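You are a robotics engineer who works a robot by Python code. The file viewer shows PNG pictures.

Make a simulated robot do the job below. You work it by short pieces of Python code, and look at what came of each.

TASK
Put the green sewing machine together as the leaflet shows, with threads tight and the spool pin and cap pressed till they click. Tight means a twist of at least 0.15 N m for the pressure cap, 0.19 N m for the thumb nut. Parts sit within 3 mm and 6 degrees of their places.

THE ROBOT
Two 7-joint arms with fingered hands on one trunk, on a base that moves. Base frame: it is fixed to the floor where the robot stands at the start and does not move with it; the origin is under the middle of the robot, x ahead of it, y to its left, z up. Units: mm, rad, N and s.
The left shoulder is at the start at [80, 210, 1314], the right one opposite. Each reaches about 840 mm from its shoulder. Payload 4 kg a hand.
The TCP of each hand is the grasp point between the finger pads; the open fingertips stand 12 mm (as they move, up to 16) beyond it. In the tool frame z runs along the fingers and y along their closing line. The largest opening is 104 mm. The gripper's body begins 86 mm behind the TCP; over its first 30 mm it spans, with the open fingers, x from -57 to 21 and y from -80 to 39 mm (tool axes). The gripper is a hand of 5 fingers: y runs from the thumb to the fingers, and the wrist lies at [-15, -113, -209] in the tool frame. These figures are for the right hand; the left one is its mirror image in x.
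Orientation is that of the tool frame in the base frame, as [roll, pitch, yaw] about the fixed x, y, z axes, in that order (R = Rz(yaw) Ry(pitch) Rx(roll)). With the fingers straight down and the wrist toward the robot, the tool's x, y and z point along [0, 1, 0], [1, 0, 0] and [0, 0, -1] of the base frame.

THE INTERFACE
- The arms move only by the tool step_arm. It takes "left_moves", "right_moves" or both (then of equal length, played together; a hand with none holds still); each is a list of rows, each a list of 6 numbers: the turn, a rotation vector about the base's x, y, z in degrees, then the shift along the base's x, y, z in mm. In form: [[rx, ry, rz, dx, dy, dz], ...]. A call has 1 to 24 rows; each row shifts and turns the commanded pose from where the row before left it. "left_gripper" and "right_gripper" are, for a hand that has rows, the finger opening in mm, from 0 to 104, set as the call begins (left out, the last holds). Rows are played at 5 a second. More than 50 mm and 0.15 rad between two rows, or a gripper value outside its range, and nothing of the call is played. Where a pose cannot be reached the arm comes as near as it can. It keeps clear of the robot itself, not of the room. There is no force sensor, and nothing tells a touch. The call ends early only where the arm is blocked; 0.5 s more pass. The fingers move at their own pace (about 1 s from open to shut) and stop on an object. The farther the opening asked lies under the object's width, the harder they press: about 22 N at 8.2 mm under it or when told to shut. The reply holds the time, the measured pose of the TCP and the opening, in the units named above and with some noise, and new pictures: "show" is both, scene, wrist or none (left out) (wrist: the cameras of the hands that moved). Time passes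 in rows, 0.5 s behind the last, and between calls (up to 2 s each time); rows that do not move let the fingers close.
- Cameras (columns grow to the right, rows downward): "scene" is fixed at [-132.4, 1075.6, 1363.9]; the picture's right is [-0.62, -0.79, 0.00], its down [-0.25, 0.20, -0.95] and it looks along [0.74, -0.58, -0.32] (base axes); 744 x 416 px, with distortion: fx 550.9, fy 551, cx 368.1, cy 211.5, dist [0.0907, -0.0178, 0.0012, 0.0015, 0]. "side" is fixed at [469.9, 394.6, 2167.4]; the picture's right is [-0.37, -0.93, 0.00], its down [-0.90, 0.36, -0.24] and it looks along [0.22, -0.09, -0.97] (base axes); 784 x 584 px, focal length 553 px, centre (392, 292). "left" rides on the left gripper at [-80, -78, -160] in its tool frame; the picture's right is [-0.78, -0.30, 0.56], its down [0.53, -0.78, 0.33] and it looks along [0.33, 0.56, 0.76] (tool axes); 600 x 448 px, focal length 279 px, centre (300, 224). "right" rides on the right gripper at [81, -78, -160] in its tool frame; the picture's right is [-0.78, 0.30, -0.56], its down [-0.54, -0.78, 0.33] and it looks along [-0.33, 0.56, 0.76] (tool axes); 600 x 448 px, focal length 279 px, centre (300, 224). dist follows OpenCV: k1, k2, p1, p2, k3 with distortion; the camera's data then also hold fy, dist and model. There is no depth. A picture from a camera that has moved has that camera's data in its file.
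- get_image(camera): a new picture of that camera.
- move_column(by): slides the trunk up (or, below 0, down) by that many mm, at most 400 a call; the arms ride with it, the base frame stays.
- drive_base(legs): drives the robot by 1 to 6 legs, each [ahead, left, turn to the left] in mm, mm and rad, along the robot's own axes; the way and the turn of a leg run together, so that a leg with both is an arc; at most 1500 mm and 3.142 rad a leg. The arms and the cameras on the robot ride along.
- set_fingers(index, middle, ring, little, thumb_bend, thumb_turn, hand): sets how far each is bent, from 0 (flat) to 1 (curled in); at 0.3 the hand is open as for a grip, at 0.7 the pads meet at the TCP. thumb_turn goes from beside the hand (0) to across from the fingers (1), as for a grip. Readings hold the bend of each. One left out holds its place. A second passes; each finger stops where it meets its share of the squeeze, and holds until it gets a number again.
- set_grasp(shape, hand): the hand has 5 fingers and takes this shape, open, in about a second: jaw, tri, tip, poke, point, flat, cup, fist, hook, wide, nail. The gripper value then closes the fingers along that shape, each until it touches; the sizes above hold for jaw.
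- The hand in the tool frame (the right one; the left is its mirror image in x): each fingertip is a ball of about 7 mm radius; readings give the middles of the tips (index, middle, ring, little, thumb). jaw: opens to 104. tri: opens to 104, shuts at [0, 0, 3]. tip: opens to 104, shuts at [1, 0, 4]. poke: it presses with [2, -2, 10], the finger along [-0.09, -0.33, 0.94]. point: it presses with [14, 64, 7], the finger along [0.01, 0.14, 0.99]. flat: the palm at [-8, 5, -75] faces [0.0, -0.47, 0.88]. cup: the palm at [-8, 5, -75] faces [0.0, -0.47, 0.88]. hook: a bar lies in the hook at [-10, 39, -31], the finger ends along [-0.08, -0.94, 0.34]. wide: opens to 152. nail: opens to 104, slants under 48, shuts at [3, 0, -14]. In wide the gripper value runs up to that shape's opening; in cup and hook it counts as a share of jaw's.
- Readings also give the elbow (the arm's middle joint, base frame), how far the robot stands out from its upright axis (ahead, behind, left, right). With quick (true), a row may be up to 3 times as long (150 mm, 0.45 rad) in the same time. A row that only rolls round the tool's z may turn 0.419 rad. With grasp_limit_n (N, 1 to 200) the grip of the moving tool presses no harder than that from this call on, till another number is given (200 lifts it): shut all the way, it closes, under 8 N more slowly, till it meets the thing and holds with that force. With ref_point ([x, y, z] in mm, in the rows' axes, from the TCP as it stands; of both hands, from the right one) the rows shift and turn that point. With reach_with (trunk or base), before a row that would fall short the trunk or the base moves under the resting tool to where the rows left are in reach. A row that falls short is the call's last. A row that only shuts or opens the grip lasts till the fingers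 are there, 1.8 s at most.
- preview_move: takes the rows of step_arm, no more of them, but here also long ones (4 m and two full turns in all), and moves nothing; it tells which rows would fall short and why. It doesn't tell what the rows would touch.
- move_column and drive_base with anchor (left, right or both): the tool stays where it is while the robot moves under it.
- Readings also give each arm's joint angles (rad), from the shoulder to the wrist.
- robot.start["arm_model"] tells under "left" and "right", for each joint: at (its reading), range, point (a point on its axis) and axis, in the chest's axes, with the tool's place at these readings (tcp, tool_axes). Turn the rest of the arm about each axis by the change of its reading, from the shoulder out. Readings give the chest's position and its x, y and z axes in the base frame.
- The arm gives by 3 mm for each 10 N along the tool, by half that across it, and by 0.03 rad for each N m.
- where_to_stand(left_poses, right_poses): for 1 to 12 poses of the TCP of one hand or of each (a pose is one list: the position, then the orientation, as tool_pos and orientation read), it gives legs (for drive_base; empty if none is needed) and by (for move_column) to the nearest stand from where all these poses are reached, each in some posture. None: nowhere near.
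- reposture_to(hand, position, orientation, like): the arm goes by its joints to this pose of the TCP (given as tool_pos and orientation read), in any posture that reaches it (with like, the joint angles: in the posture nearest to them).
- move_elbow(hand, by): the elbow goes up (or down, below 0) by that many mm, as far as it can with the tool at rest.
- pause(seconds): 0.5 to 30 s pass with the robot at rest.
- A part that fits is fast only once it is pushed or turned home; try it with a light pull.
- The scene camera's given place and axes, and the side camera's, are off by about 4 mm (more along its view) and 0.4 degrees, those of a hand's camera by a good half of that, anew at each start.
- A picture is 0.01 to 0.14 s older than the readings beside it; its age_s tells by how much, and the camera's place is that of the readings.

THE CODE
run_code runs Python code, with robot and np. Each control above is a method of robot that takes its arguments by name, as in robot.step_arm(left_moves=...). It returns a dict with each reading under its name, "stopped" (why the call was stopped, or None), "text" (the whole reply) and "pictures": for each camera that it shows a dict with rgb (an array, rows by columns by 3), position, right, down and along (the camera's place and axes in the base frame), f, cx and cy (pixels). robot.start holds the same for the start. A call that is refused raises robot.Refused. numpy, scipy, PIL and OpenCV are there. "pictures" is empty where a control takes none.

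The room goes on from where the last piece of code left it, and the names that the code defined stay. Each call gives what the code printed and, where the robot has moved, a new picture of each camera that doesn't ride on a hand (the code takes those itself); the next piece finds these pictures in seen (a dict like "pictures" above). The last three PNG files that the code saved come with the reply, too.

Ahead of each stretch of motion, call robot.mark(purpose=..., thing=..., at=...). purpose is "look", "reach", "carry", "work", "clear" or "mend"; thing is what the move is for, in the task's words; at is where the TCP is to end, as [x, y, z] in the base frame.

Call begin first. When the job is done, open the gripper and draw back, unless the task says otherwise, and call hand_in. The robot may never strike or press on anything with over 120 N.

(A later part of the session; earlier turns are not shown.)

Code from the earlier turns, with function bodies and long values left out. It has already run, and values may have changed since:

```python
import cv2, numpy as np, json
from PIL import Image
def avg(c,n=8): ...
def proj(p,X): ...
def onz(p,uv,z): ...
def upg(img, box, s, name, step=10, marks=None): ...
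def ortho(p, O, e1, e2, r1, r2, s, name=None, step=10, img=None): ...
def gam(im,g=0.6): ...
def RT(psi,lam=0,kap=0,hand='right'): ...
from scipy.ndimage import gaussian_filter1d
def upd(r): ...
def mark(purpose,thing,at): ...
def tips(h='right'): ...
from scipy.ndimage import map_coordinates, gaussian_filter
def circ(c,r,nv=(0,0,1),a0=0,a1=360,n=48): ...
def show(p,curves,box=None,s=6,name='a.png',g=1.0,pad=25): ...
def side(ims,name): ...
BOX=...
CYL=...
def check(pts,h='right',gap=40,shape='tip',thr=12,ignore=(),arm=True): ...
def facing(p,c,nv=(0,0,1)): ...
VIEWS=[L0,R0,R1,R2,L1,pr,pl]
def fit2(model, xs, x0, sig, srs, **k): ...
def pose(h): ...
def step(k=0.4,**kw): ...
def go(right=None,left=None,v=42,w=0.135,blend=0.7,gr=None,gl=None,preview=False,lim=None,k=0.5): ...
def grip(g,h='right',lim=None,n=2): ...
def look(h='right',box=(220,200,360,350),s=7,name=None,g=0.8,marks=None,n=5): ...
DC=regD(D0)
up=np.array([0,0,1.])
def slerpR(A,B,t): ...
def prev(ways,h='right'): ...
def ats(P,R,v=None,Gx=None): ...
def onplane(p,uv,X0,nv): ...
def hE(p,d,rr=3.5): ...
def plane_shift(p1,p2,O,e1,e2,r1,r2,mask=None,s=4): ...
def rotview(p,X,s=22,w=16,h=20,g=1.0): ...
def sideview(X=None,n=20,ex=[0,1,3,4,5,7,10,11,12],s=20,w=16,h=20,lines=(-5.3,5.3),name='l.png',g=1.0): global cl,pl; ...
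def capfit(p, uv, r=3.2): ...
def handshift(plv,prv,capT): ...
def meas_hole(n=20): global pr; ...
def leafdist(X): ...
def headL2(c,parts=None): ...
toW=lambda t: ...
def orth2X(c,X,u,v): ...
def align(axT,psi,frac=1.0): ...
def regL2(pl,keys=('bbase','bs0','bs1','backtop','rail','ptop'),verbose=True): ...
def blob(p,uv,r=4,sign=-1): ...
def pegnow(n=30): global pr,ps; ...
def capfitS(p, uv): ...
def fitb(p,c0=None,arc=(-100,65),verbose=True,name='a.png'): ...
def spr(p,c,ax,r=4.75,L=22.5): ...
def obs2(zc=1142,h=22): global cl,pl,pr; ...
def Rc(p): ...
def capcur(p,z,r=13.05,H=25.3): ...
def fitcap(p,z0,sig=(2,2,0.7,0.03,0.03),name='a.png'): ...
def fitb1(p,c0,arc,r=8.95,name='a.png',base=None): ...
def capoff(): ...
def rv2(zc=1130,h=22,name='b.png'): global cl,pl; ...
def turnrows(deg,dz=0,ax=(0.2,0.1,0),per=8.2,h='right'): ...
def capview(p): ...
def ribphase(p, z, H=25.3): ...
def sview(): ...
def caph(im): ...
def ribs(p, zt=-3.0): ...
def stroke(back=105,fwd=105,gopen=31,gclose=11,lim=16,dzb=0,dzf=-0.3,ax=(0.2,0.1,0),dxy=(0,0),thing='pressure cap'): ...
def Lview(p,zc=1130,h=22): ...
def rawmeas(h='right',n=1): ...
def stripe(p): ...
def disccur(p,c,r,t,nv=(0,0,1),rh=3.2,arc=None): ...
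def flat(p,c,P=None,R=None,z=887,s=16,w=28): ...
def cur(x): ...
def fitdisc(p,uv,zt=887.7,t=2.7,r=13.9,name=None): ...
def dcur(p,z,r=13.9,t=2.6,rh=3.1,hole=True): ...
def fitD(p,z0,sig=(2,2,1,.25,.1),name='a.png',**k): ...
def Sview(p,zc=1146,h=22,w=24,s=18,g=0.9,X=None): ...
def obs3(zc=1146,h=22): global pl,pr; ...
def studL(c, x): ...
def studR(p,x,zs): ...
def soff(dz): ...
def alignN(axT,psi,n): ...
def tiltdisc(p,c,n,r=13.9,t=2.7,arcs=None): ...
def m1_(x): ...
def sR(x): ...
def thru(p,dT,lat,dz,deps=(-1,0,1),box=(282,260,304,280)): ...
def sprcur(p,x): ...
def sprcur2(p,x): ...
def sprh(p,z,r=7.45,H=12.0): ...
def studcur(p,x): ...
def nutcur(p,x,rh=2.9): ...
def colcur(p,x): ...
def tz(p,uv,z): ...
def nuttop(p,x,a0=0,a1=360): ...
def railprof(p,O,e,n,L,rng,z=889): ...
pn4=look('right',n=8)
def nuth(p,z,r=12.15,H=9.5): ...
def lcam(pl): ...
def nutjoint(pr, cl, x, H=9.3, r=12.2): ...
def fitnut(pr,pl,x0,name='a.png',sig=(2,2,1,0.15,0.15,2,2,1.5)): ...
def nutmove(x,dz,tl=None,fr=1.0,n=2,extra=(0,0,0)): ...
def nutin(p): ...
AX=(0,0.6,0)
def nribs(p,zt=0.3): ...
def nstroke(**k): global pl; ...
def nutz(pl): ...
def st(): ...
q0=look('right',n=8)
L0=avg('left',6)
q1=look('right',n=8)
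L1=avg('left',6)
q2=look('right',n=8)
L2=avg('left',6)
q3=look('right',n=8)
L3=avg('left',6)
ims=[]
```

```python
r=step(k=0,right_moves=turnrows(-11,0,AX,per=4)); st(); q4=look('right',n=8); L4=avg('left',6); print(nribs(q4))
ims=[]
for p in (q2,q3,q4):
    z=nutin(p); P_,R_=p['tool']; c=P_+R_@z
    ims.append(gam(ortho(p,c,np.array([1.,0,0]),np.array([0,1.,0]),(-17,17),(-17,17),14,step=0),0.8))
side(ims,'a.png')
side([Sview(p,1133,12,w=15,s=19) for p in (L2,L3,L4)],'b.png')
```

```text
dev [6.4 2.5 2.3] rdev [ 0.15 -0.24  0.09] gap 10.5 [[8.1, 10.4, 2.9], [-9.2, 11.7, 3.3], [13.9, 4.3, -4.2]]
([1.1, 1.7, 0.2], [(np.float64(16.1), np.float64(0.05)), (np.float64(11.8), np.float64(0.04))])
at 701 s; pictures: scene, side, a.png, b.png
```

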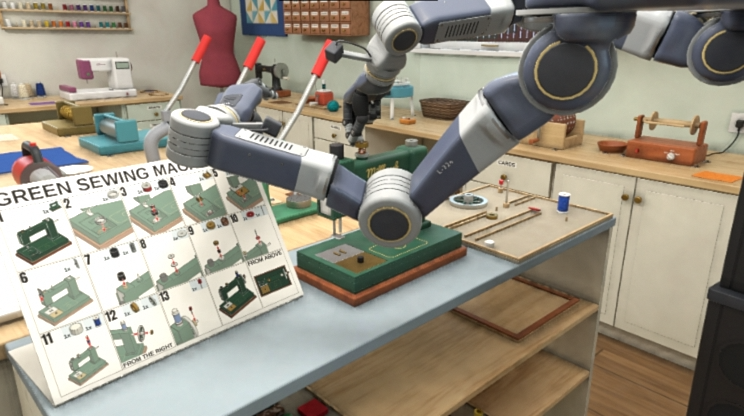

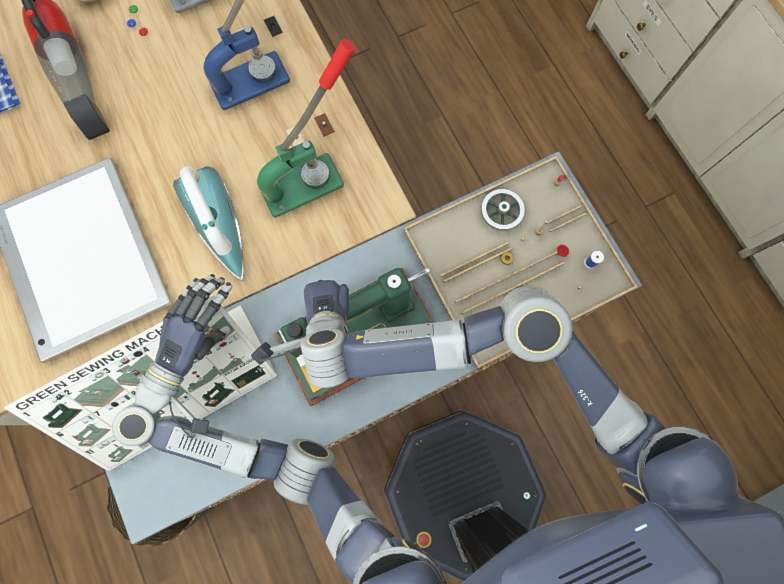

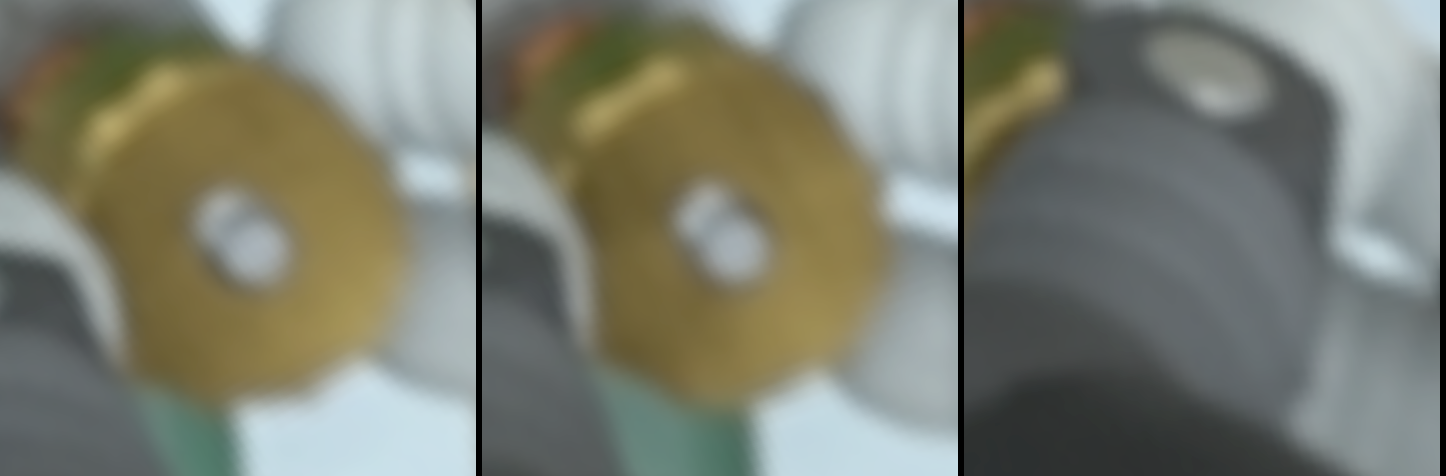

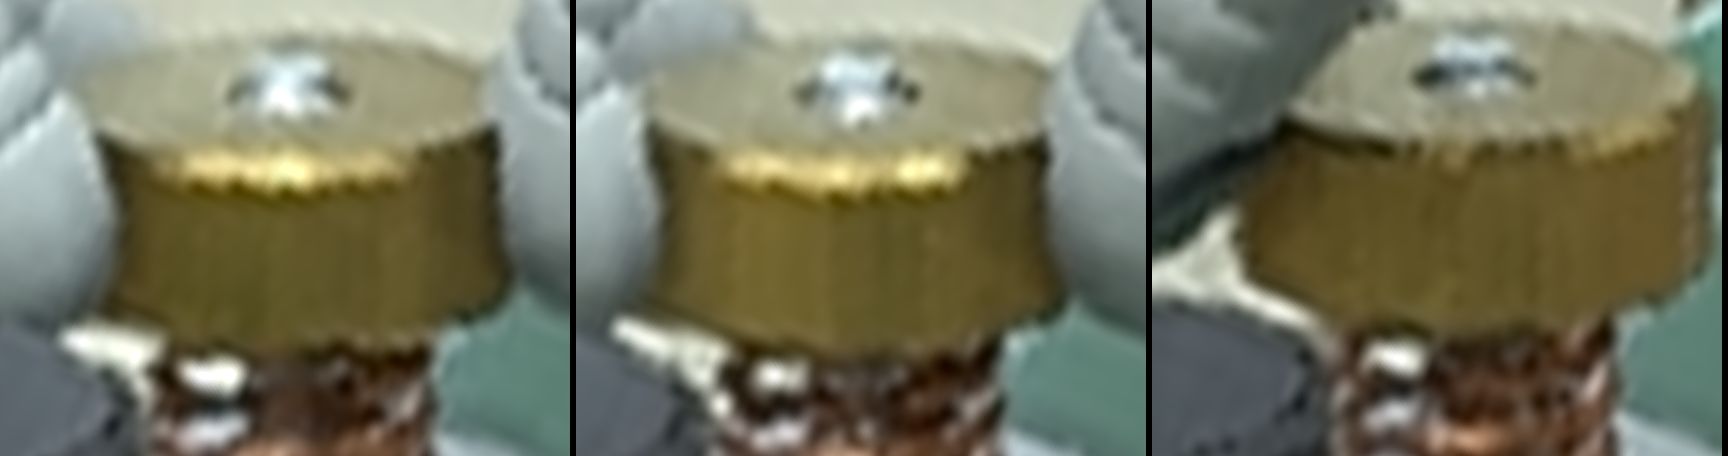

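```python
mark('mend','thumb nut',pose('right')[0]+[4,2,24])
r=step(k=0,right_moves=[[0,0,0,3.,1.,4.],[0,0,0,1.,0.5,8.],[0,0,0,0,0,12.]]); st()
q5=look('right',n=8); L5=avg('left',8)
upg(gam(q5['rgb'],0.8),(235,230,335,325),8,'a.png')
side([Sview(p,1133,16,w=15,s=19) for p in (L3,L4,L5)],'b.png')
```

```text
dev [0.6 0.2 2. ] rdev [-0.01 -0.07 -0.08] gap 9.3 [[8.9, 10.8, 3.5], [-8.8, 11.5, 3.9], [-0.1, -11.5, 2.1]]
at 702 s; pictures: scene, side, a.png, b.png
```

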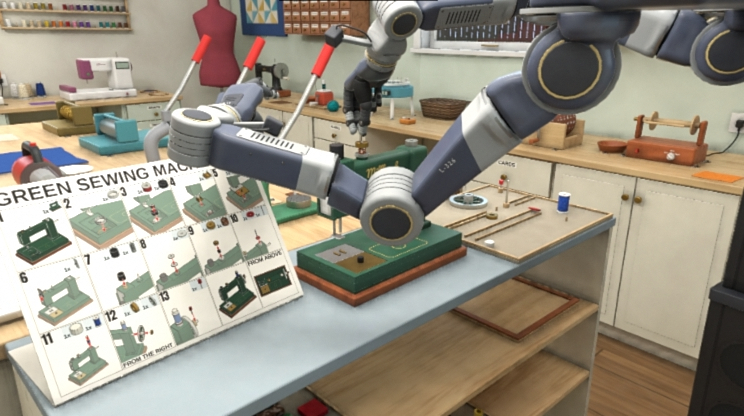

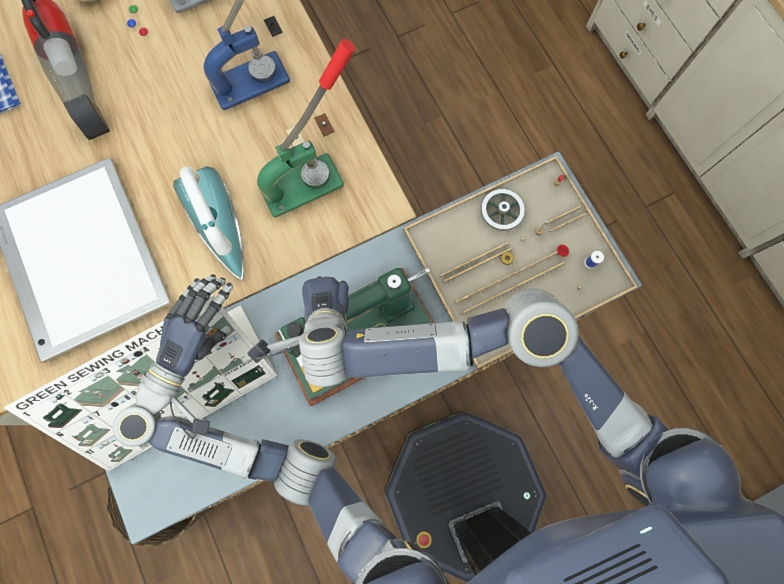

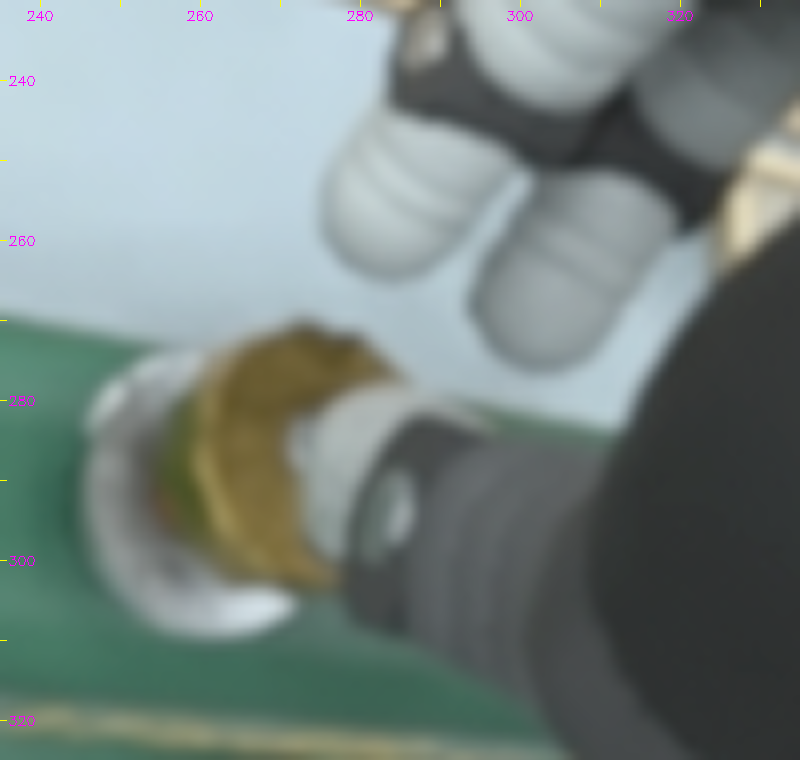

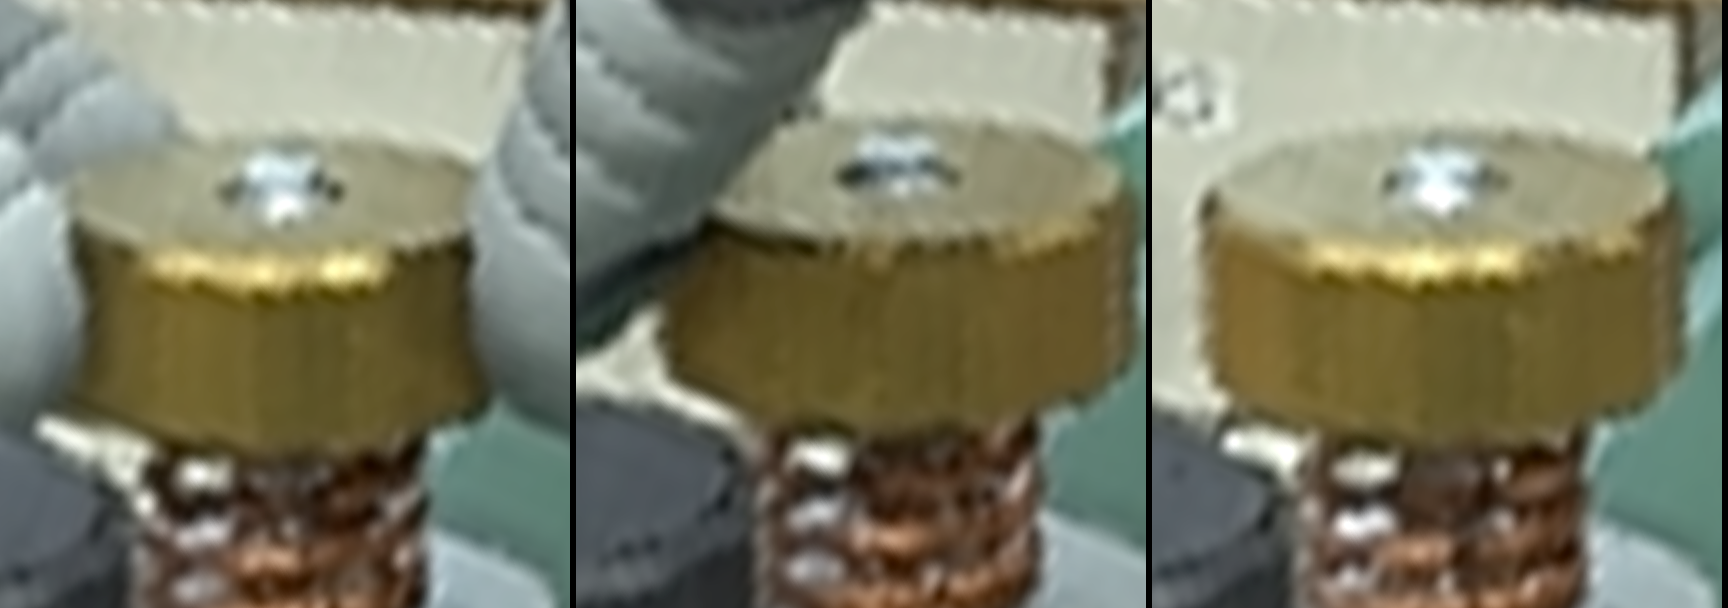

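```python
po=avg('side',16); d=dict(DC); d['rgb']=po['rgb']; d['f32']=po['f32']; dO=d
ortho(d,np.array([0,0,889.]),np.array([0,-1.,0]),np.array([1.,0,0]),(40,240),(620,830),5,'a.png',img=gam(po['rgb'],0.9))
ps=avg('scene',16)
upg(gam(ps['rgb'],0.9),(490,165,580,235),11,'b.png')
for i,p in enumerate(VIEWS):
    if p.get('hand')=='right' and np.linalg.norm(p['tool'][0][:2]-[700,-135])<110 and p['tool'][0][2]<1000: print(i,p['tool'][0].round(),round(np.degrees(np.arctan2(p['tool'][1][1,1],p['tool'][1][0,1]))),proj(p,[[699.5,-134.7,889]]).round())
```

```text
30 [ 716. -215.  928.] -88 [[277. 420.]]
31 [ 710. -219.  899.] -91 [[269. 426.]]
32 [ 710. -219.  899.] -91 [[269. 426.]]
33 [ 714. -218.  899.] -87 [[263. 420.]]
34 [ 716. -219.  925.] 13 [[168. 217.]]
35 [ 717. -218.  960.] 8 [[151. 241.]]
38 [685. -86. 924.] 32 [[311. 324.]]
39 [680. -88. 921.] -62 [[309. 240.]]
40 [680. -89. 902.] -62 [[313. 228.]]
41 [680. -89. 902.] -62 [[313. 228.]]
42 [680. -89. 924.] -62 [[308. 241.]]
43 [680. -89. 924.] -62 [[308. 241.]]
164 [ 606. -132.  944.] 50 [[338. 270.]]
165 [ 606. -132.  944.] 50 [[338. 270.]]
166 [ 602. -133.  906.] 50 [[368. 260.]]
167 [ 602. -133.  906.] 50 [[368. 260.]]
194 [ 597. -143.  943.] 53 [[341. 248.]]
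195 [ 595. -146.  914.] 53 [[363. 248.]]
196 [ 595. -145.  906.] 53 [[369. 249.]]
198 [ 601. -135.  937.] 50 [[346. 265.]]
199 [ 601. -133.  908.] 50 [[367. 260.]]
200 [ 602. -133.  908.] 50 [[367. 260.]]
201 [ 602. -133.  908.] 50 [[367. 260.]]
202 [ 601. -134.  948.] 50 [[339. 269.]]
285 [ 748. -144.  911.] -54 [[311. 352.]]
286 [ 751. -147.  885.] -55 [[331. 353.]]
287 [ 751. -146.  880.] -55 [[336. 351.]]
288 [ 751. -146.  896.] -55 [[322. 355.]]
at 702 s; pictures: a.png, b.png
```

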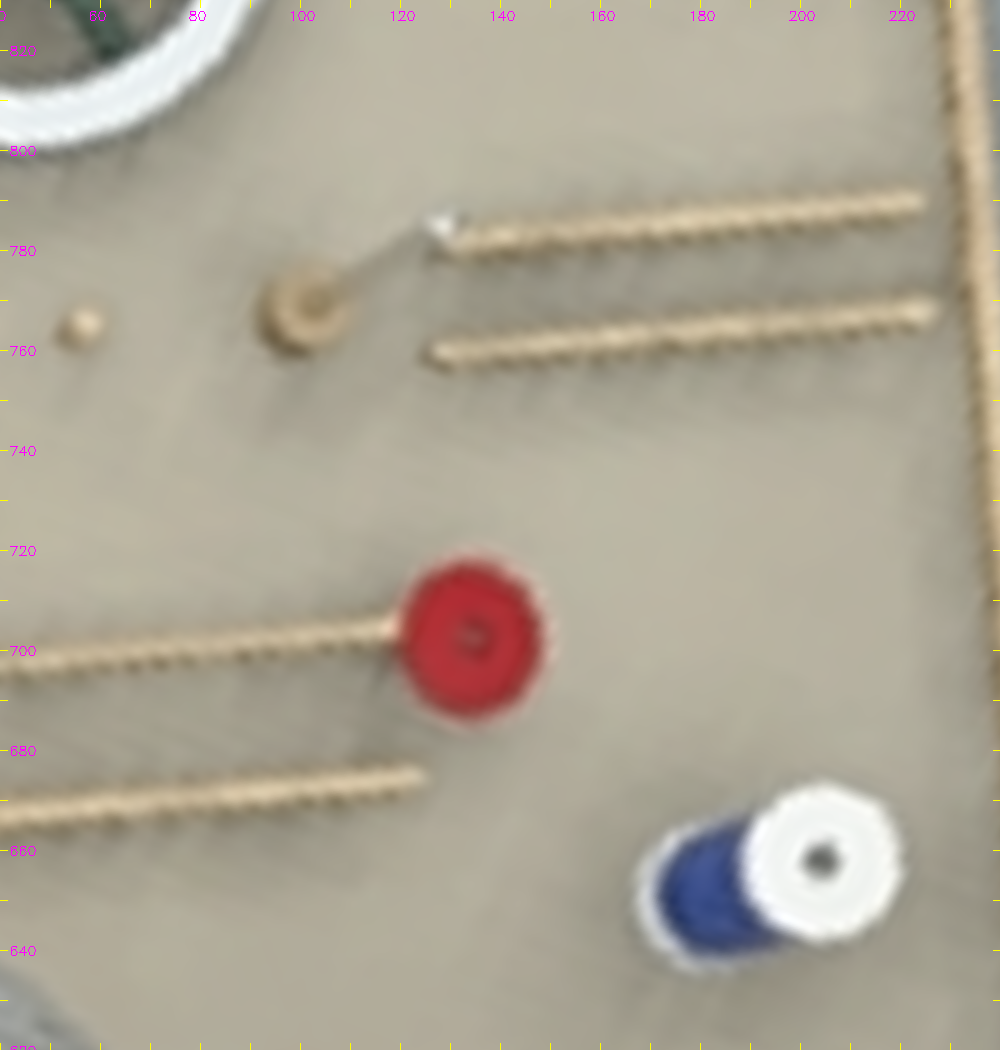

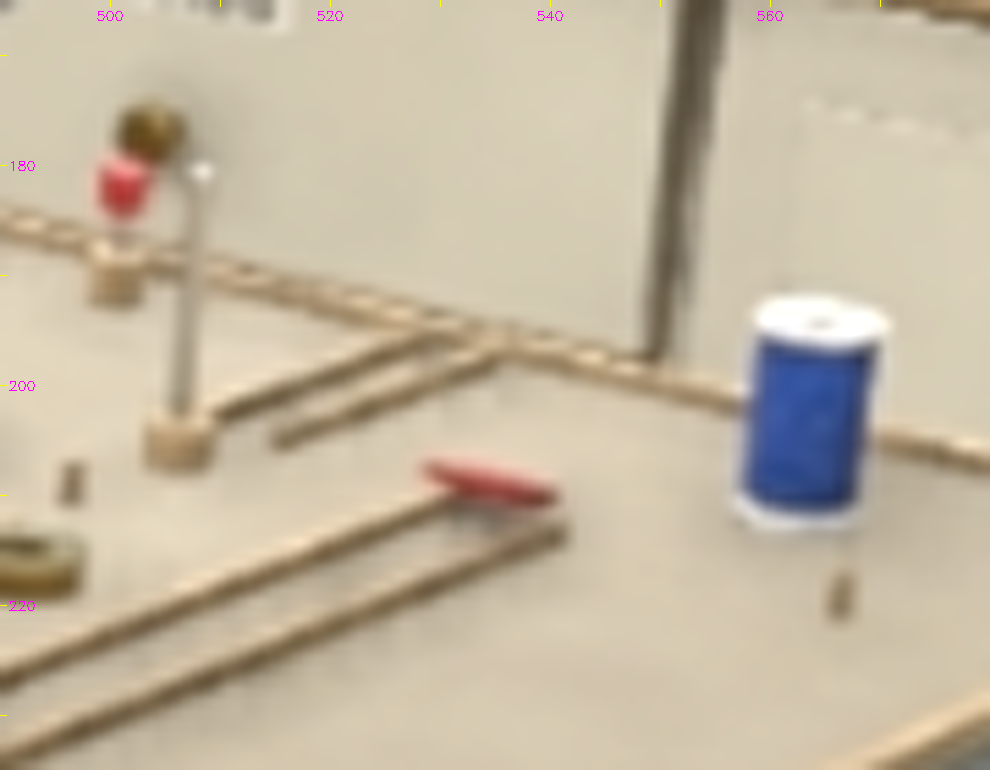

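```python
ims=[]
for i in (30,33,34,35):
    p=VIEWS[i]; u=proj(p,[[699.5,-134.7,889]])[0].astype(int); ims.append(upg(gam(p['rgb'],0.8),(u[0]-40,max(0,u[1]-40),u[0]+40,min(448,u[1]+35)),5,None))
side(ims,'a.png')
ims=[]
for i in (285,286,288,166):
    p=VIEWS[i]; u=proj(p,[[699.5,-134.7,889]])[0].astype(int); ims.append(upg(gam(p['rgb'],0.8),(u[0]-40,max(0,u[1]-40),u[0]+40,min(448,u[1]+40)),5,None))
side(ims,'b.png')
```

```text
at 702 s; pictures: a.png, b.png
```

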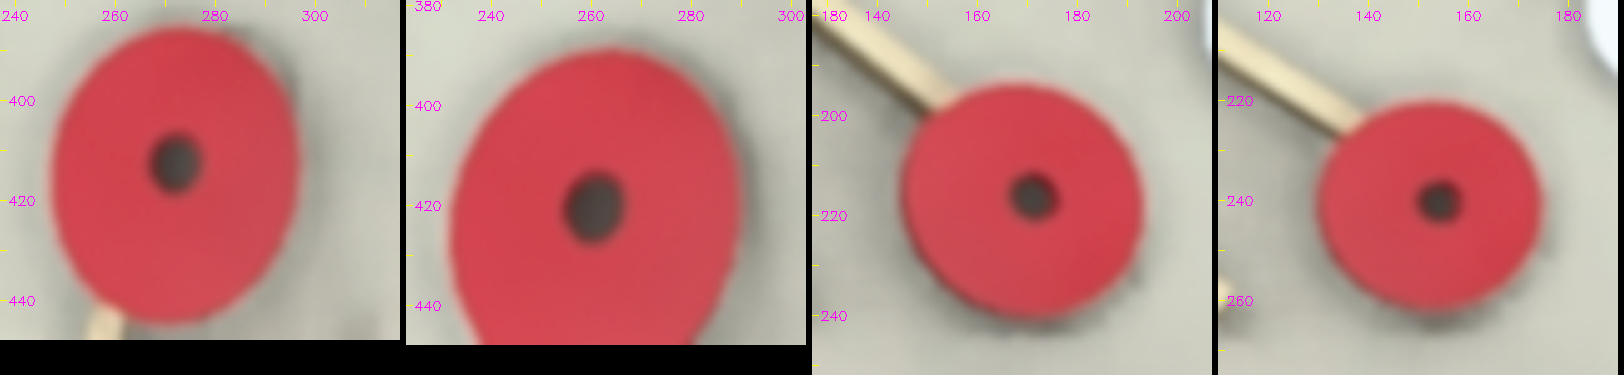

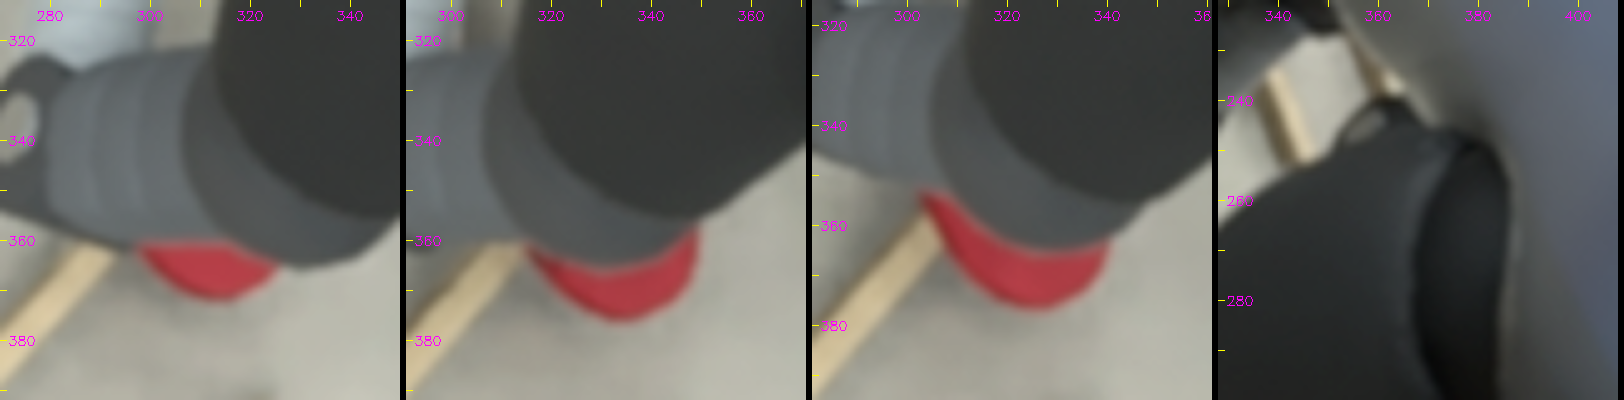

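```python
def feltcur(p,c,nv,r,t,rh=3.5,arcs=None):
    nv=np.array(nv,float); nv/=np.linalg.norm(nv); f=facing(p,c,nv)
    cs=[circ(c,r,nv,f+95,f+265,24),circ(c-t*nv,r,nv,f-85,f+85,24),circ(c,rh,nv,f-70,f+70,8),circ(c-t*nv,rh,nv,f+110,f+250,8)]
    out=[]
    for X,Tn in cs:
        u=proj(p,X); k=(u[:,1]<443)&(u[:,1]>4)
        if k.sum()>2: out.append((X[k],Tn[k]))
    return out
vs=[VIEWS[i] for i in (30,34,35)]
def mod(x):
    o=[np.r_[x[8:10],0],np.zeros(3),np.r_[x[10:12],0]]
    return [(p,e) for p,oo in zip(vs,o) for e in feltcur(p,x[:3]+oo,[x[3],x[4],1],x[5],x[6],x[7])]
c30=onz(vs[0],(272,412.5),890); c34=onz(vs[1],(171.3,216),890); c35=onz(vs[2],(154.3,240.5),890); print(c30,c34,c35)
x0=np.r_[c34,0.02,-0.18,15.3,2.2,3.5,(c30-c34)[:2],(c35-c34)[:2]]
def fit3(model,xs,x0,sig,srs):
    x=np.array(xs,float)
    for sr in srs:
        try: x=fit2(model,x,x0,sig,(sr,))
        except Exception as e: print('err',e)
    return x
xf=fit3(mod,x0,x0,[2,2,0.7,0.15,0.15,1,1,0.5,1,1,1,1],(3,2,1.5,1.2)); print(xf.round(3),fit2.info)
o=[np.r_[xf[8:10],0],np.zeros(3),np.r_[xf[10:12],0]]
side([show(p,feltcur(p,xf[:3]+oo,[xf[3],xf[4],1],*xf[5:8]),s=8,name=None,pad=6,g=0.8) for p,oo in zip(vs,o)],'a.png')
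```

```text
[ 704.217 -137.376  890.   ] [ 701.514 -135.644  890.   ] [ 700.792 -136.403  890.   ]
err operands could not be broadcast together with shapes (19,2) (22,2) 
err operands could not be broadcast together with shapes (20,2) (22,2) 
err operands could not be broadcast together with shapes (19,2) (22,2) 
err operands could not be broadcast together with shapes (20,2) (22,2) 
[ 701.514 -135.644  890.       0.02    -0.18    15.3      2.2      3.5      2.702   -1.731   -0.723   -0.759] (31, 0.4)
at 702 s; pictures: a.png
```

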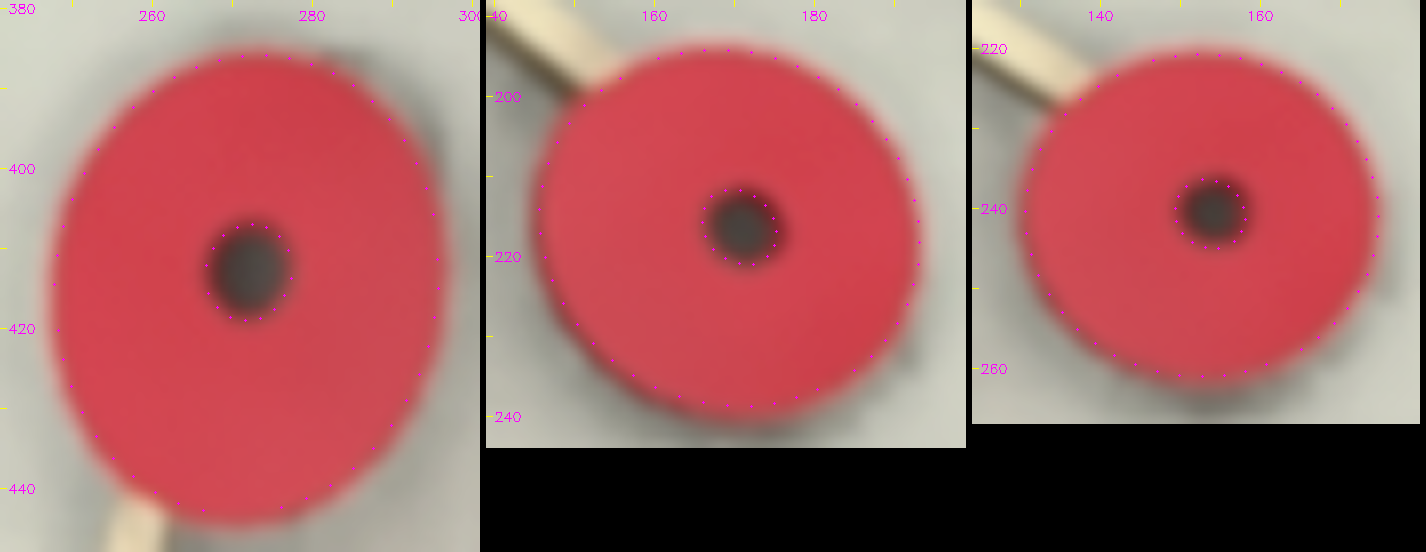

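```python
def feltcur(p,c,nv,r,t,rh=3.5):
    nv=np.array(nv,float); nv/=np.linalg.norm(nv); f=facing(p,c,nv)
    return [circ(c,r,nv,f+95,f+265,24),circ(c-t*nv,r,nv,f-85,f+85,24),circ(c,rh,nv,f-70,f+70,8),circ(c-t*nv,rh,nv,f+110,f+250,8)]
xf=fit2(mod,x0,x0,[2,2,0.7,0.15,0.15,1,1,0.5,1,1,1,1],(2,1.5,1.2)); print(xf.round(3),fit2.info)
o=[np.r_[xf[8:10],0],np.zeros(3),np.r_[xf[10:12],0]]
side([show(p,feltcur(p,xf[:3]+oo,[xf[3],xf[4],1],*xf[5:8]),s=8,name=None,pad=6,g=0.8) for p,oo in zip(vs,o)],'a.png')
print(onz(vs[1],(153,198.5),889),onz(vs[1],(133,184),889))
```

```text
[ 700.965 -135.95   890.116    0.02    -0.243   15.87     2.476    3.138    3.047   -1.395   -0.428   -0.564] (186, 0.13)
[ 702.174 -119.409  889.   ] [ 700.11 -104.85  889.  ]
at 702 s; pictures: a.png
```

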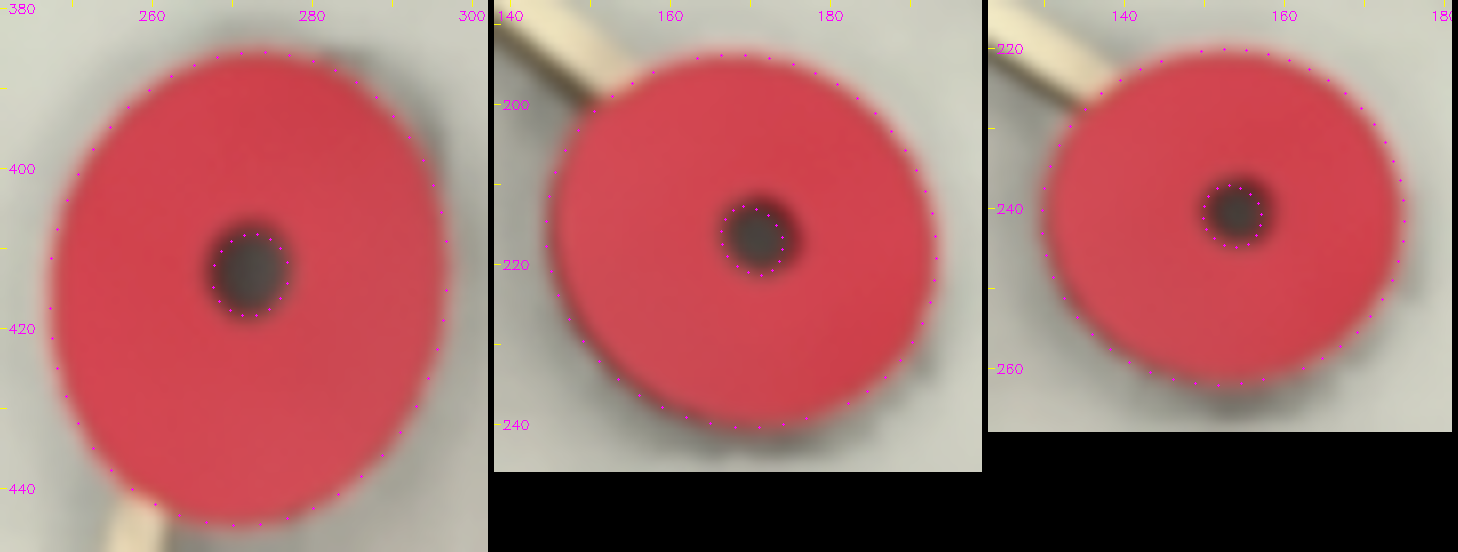

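```python
FE=np.array([700.6,-136.0,890.3]); Rn=RT(6); GNf=np.array([4.7,0.3,-4.8])
Pn=np.r_[FE[:2],888.8]-Rn@GNf; print(Pn)
P0,R0=pose('right')
ways=[(P0+[0,-45,14],slerpR(R0,Rn,0.1),30),(np.array([708,200,1180.]),slerpR(R0,Rn,0.5),46),(np.array([702,-60,1070.]),Rn,46),(Pn+[0,6,110],Rn,40),(Pn+28*up,Rn,24)]
pts=go(right=ways,preview=True); check(pts['right']+[(Pn,Rn)],gap=42,shape='tip',thr=20)
prev(ways+[(Pn,Rn)])
print(BOX.keys() if isinstance(BOX,dict) else BOX, CYL)
```

```text
[ 700.793 -140.706  884.   ]
20 every row is in reach
right 
clear 21 ikerr 0.0 {'index/felt': (np.float64(6.9), 20), 'thumb/felt': (np.float64(7.1), 20), 'index/table': (np.float64(-9.8), 20), 'thumb/table': (np.float64(-10.3), 20), 'thumb/spool': (np.float64(17.5), 20), 'others/table': (np.float64(16.2), 20), 'others/felt': (np.float64(5.6), 20)} [ 1.16  1.41 -2.22  1.31  1.34 -0.27  0.3 ]
every row is in reach
right 
dict_keys(['table', 'base', 'bed', 'head', 'foot', 'arm', 'pillar', 'plinth', 'shaft', 'bars', 'rails']) {'spool': [649.5, -185.5, 15, 885, 934], 'tspring': [np.float64(569.4913338121055), np.float64(-112.6434718738338), 8, 885, 897], 'pcap': (np.float64(697.5058289713597), np.float64(504.3382760759872), 13.5, 1121, 1148), 'cotter': [np.float64(864.750018034188), np.float64(-196.1247892067792), 7, 885, 924], 'cap': [612, 156, 12, 885, 897], 'pin': [np.float64(766.8760225992869), np.float64(-99.6551279282841), 4, 885, 961], 'nut': [np.float64(725.1477404776684), np.float64(46.451627171963146), 13, 885, 895], 'collar': [np.float64(732.7292955625649), np.float64(-1.345045383117115), 14, 885, 893], 'hub': [np.float64(850.3640430368062), np.float64(-41.26055543571583), 14, 885, 912], 'peg': [np.float64(762.9682400468415), np.float64(-55.332552134970285), 3, 885, 896], 'wheel': [850.4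, -41.3, 53, 885, 897], 'bush': [np.float64(697.4624796801684), np.float64(504.21055923613824), 10, 1115, 1134], 'stud': [np.float64(705.4215441543884), np.float64(439.8570919978185), 4, 1110, 1146], 'boss': [np.float64(722.3037199562843), np.float64(293.8385268468539), 16, 1110, 1127], 'felt': [701.8, -134.7, 15, 885, 895], 'sknob': [np.float64(634.5452888004174), np.float64(496.8864050771603), 6, 930, 941], 'discs': (np.float64(705.2685741313063), np.float64(439.6019664222718), 14, 1115, 1121.5)}
at 702 s; pictures: scene, side
```

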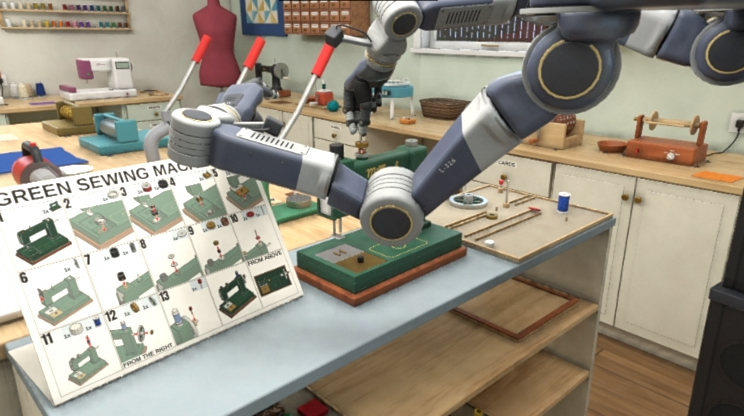

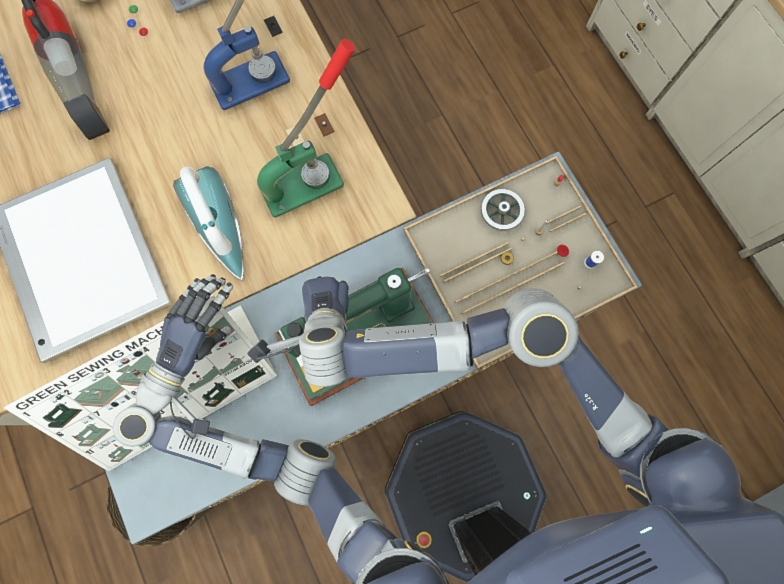

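```python
mark('reach','red felt',Pn)
r=upd(robot.set_grasp(shape='nail',hand='right'))
go(right=ways,gr=41,lim=200,k=0.3)
pf1=look('right',n=10); print(tips('right')[[0,4]])
nF=np.array([0.02,-0.243,1])
def fitfelt(p,c0,name='a.png',sz=0.3,part=None):
    def cur(x):
        nv=nF/np.linalg.norm(nF); f=facing(p,x[:3],nv)
        return [circ(x[:3],15.8,nv,f+150,f+265,20),circ(x[:3]-2.5*nv,15.8,nv,f-85,f+15,20),circ(x[:3]-0.8*nv,3.6,nv,n=14)]
    x=fit2(lambda x:[(p,e) for e in cur(x)],c0,c0,[3,3,sz],(3,2,1.2)); P_,R_=p['tool']; print('felt',x.round(2),fit2.info,'tool',(R_.T@(x-P_)).round(1))
    show(p,cur(x),s=9,name=name,pad=30,g=0.8); return x
x=fitfelt(pf1,np.array([700.6,-136,892.0]))
```

```text
right n 20 at [ 701.2 -141.1  912. ] err [ 0.4 -0.4  0. ] [ 0.03  0.27 -0.38] gap 41.9 q [ 1.3   1.28 -1.93  1.39  1.22 -0.54  0.17] elb [ 316. -237. 1232.]
[[  1.3  28.  -14.1]
 [  0.7 -27.8 -15. ]]
felt [ 699.79 -133.83  891.66] (48, 0.24) tool [ 7.1 -0.4 20.3]
at 709 s; pictures: scene, side, a.png
```

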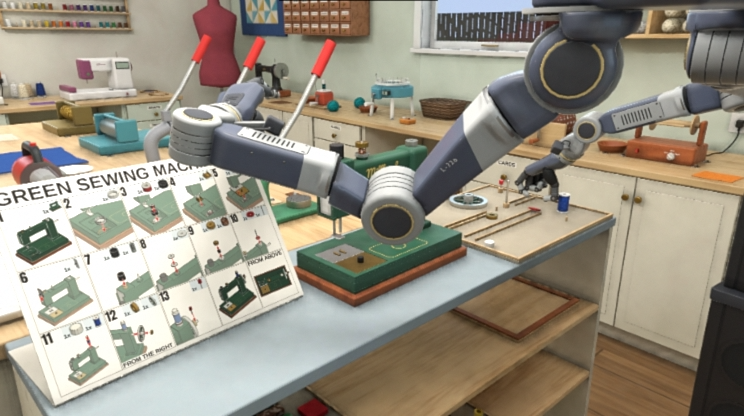

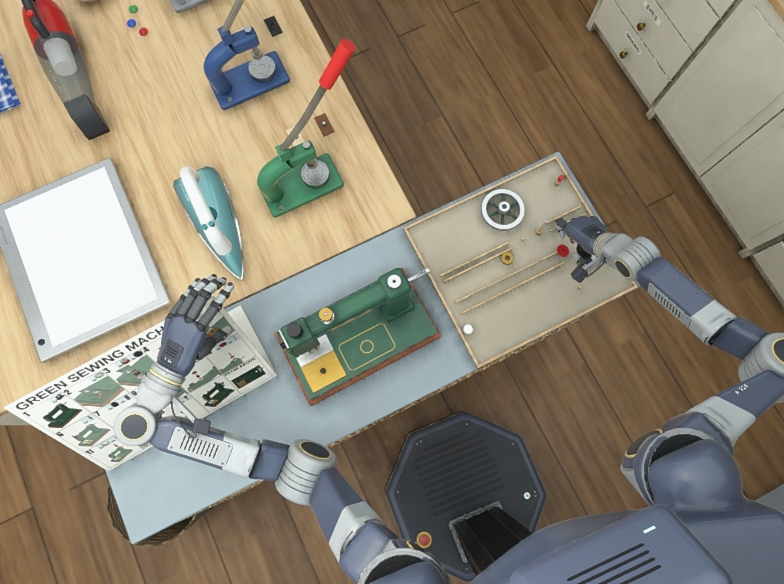

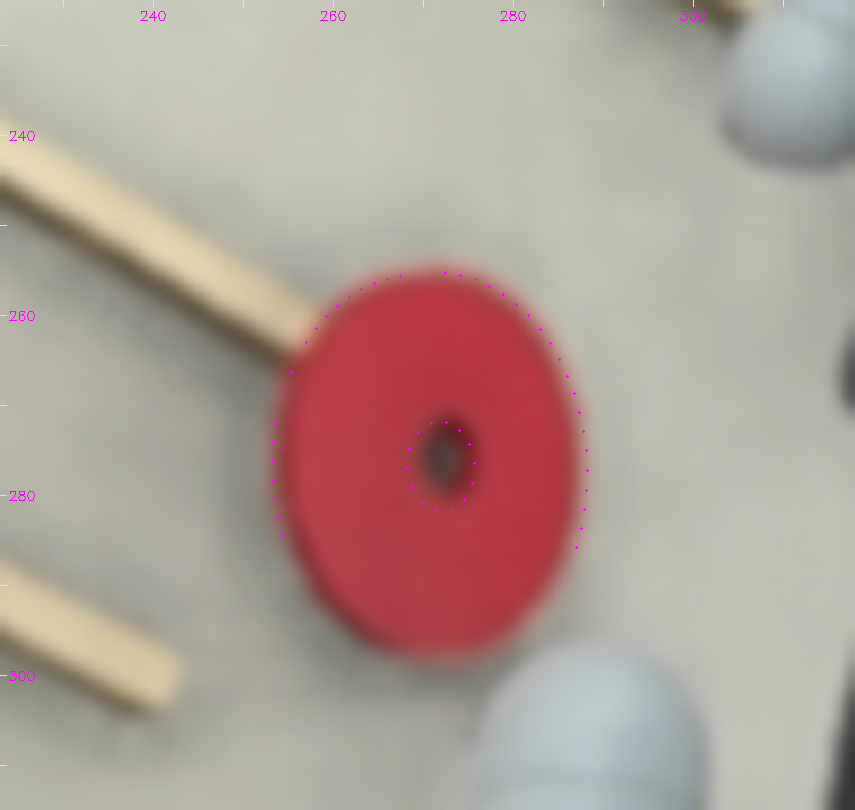

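```python
FE=np.array([699.5,-133.5,892.3]); GNf=np.array([4.9,0.5,-4.8])
tg=np.r_[FE[:2],888.0]-Rn@GNf
go(right=[(tg+13*up,Rn,10),(tg,Rn,6)],k=0.0)
st(); pf2=look('right',n=10)
x=fitfelt(pf2,FE)
```

```text
right n 6 at [ 699.5 -138.8  884.6] err [-0.  -0.4  1.4] [-0.06 -0.02  0.05] gap 41.9 q [ 1.28  1.22 -1.95  1.33  1.18 -0.5   0.15] elb [ 319. -233. 1215.]
dev [-0.  -0.4  1.4] rdev [-0.06 -0.02  0.05] gap 41.9 [[1.3, 28.0, -14.1], [-8.6, -4.9, -46.9], [0.7, -27.8, -15.0]]
felt [ 699.36 -133.46  891.95] (47, 0.23) tool [ 5.   0.4 -8.8]
at 710 s; pictures: scene, side, a.png
```

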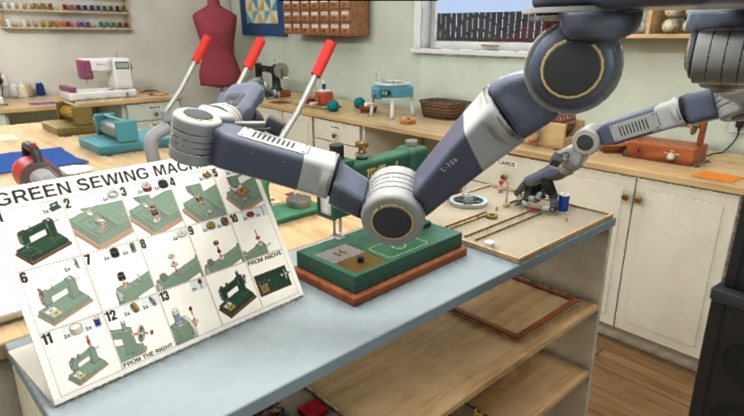

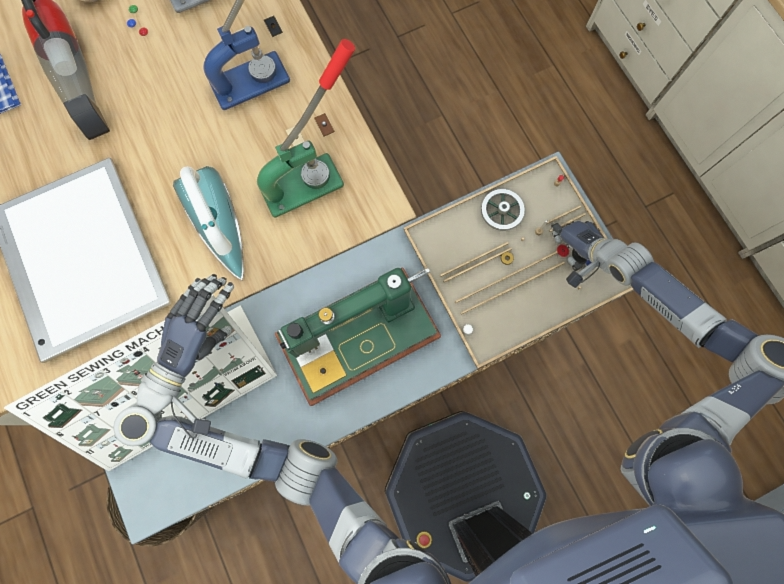

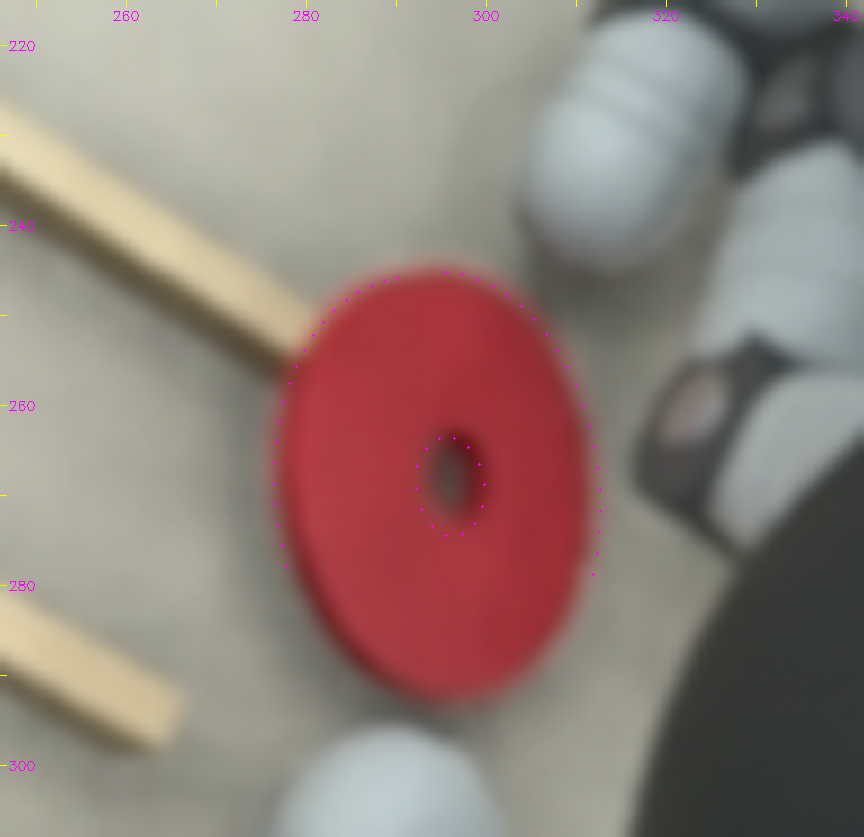

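```python
def railpos(p,zt,ys):
    P_,R_=p['tool']; z=P_[2]-zt; out=[]
    for x0 in (659.5,689.5,743.5,760):
        xs=[]
        for y in ys:
            xc=x0-0.1175*(y-46); s=np.arange(-8,8,0.1); X=np.c_[xc+s,np.full(len(s),y),np.full(len(s),z)]
            uv=proj(p,X)-0.5; im=p['f32']; g=map_coordinates(im[...,0],[uv[:,1],uv[:,0]],order=3,cval=0)
            rb=g-map_coordinates(im[...,2],[uv[:,1],uv[:,0]],order=3,cval=0)
            d=np.gradient(gaussian_filter1d(g,3)); i=np.argmax(d)
            if rb.max()>35 and g.max()>190 and 10<i<150: 
                w=np.clip(d[i-10:i+11]-0.4*d[i],0,None); xs.append(x0+(w*s[i-10:i+11]).sum()/w.sum())
        out.append((round(float(np.median(xs)),2),len(xs)) if xs else None)
    return out
print(railpos(pn4,-8.8,np.arange(90,140,4.)),railpos(pn4,-8.8,np.arange(-10,40,4.)))
print(railpos(pf2,-8.8,np.arange(-110,-60,4.)),railpos(pf2,-8.8,np.arange(-10,40,4.)),railpos(pf2,-8.8,np.arange(50,100,4.)))
Image.fromarray(gam(pf2['rgb'],0.8)).resize((1200,896),Image.LANCZOS).save('a.png')
```

```text
[(655.65, 13), (685.43, 13), (742.24, 12), (758.22, 8)] [(653.31, 13), (683.32, 13), None, None]
[None, None, (745.9, 2), (755.2, 1)] [(654.11, 8), (684.42, 13), (741.57, 13), (756.96, 13)] [None, None, (742.59, 5), (758.36, 4)]
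at 710 s; pictures: a.png
```

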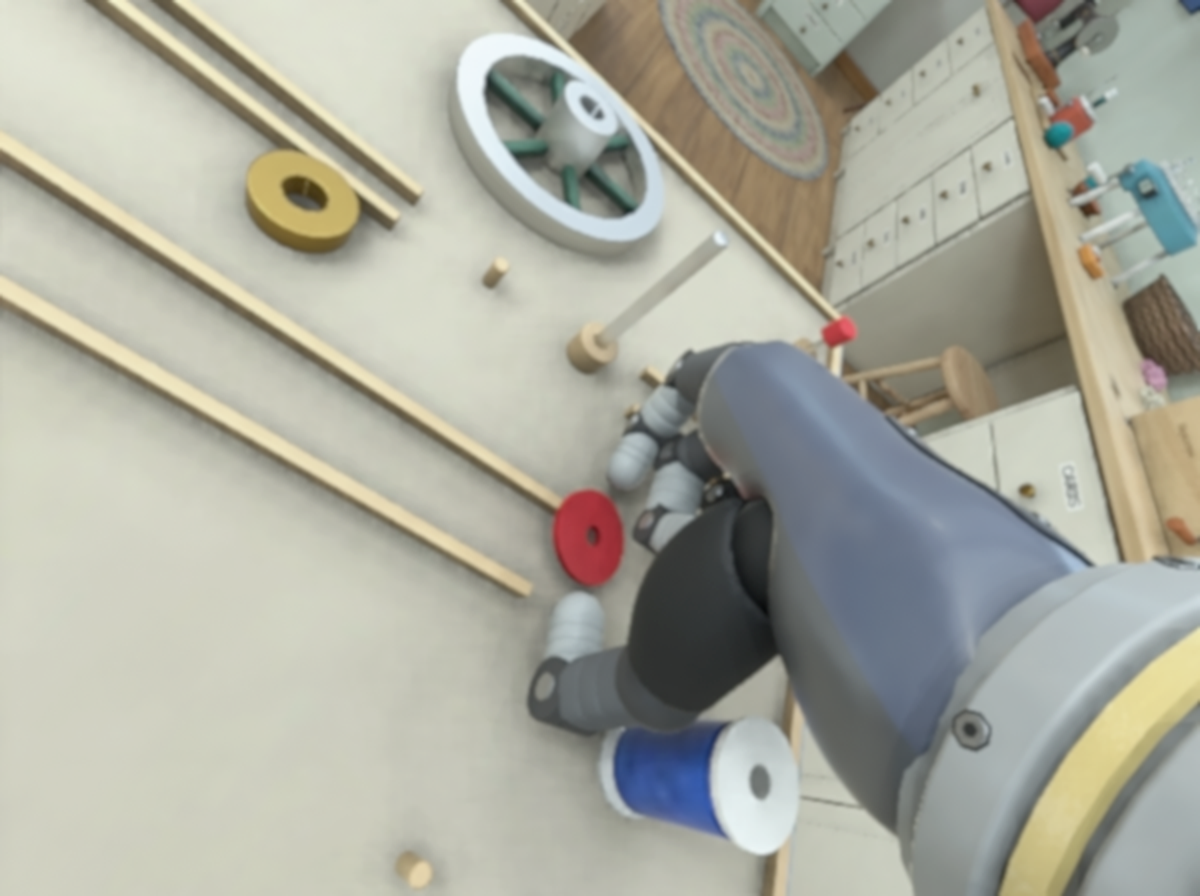

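```python
r=grip(16,lim=5,n=5); st()
pf3=look('right',n=8)
side([upg(gam(p['rgb'],0.8),(260,220,335,315),9,None) for p in (pf2,pf3)],'a.png')
```

```text
gap 25.7 tips [3.1, 18.5, -14.8] [1.9, -24.4, -15.5] dev [-0.5 -0.9  1.7]
dev [-0.5 -0.9  1.7] rdev [-0.08 -0.09  0.02] gap 25.7 [[3.1, 18.5, -14.8], [-9.6, -1.8, -56.8], [1.9, -24.4, -15.5]]
at 712 s; pictures: scene, side, a.png
```

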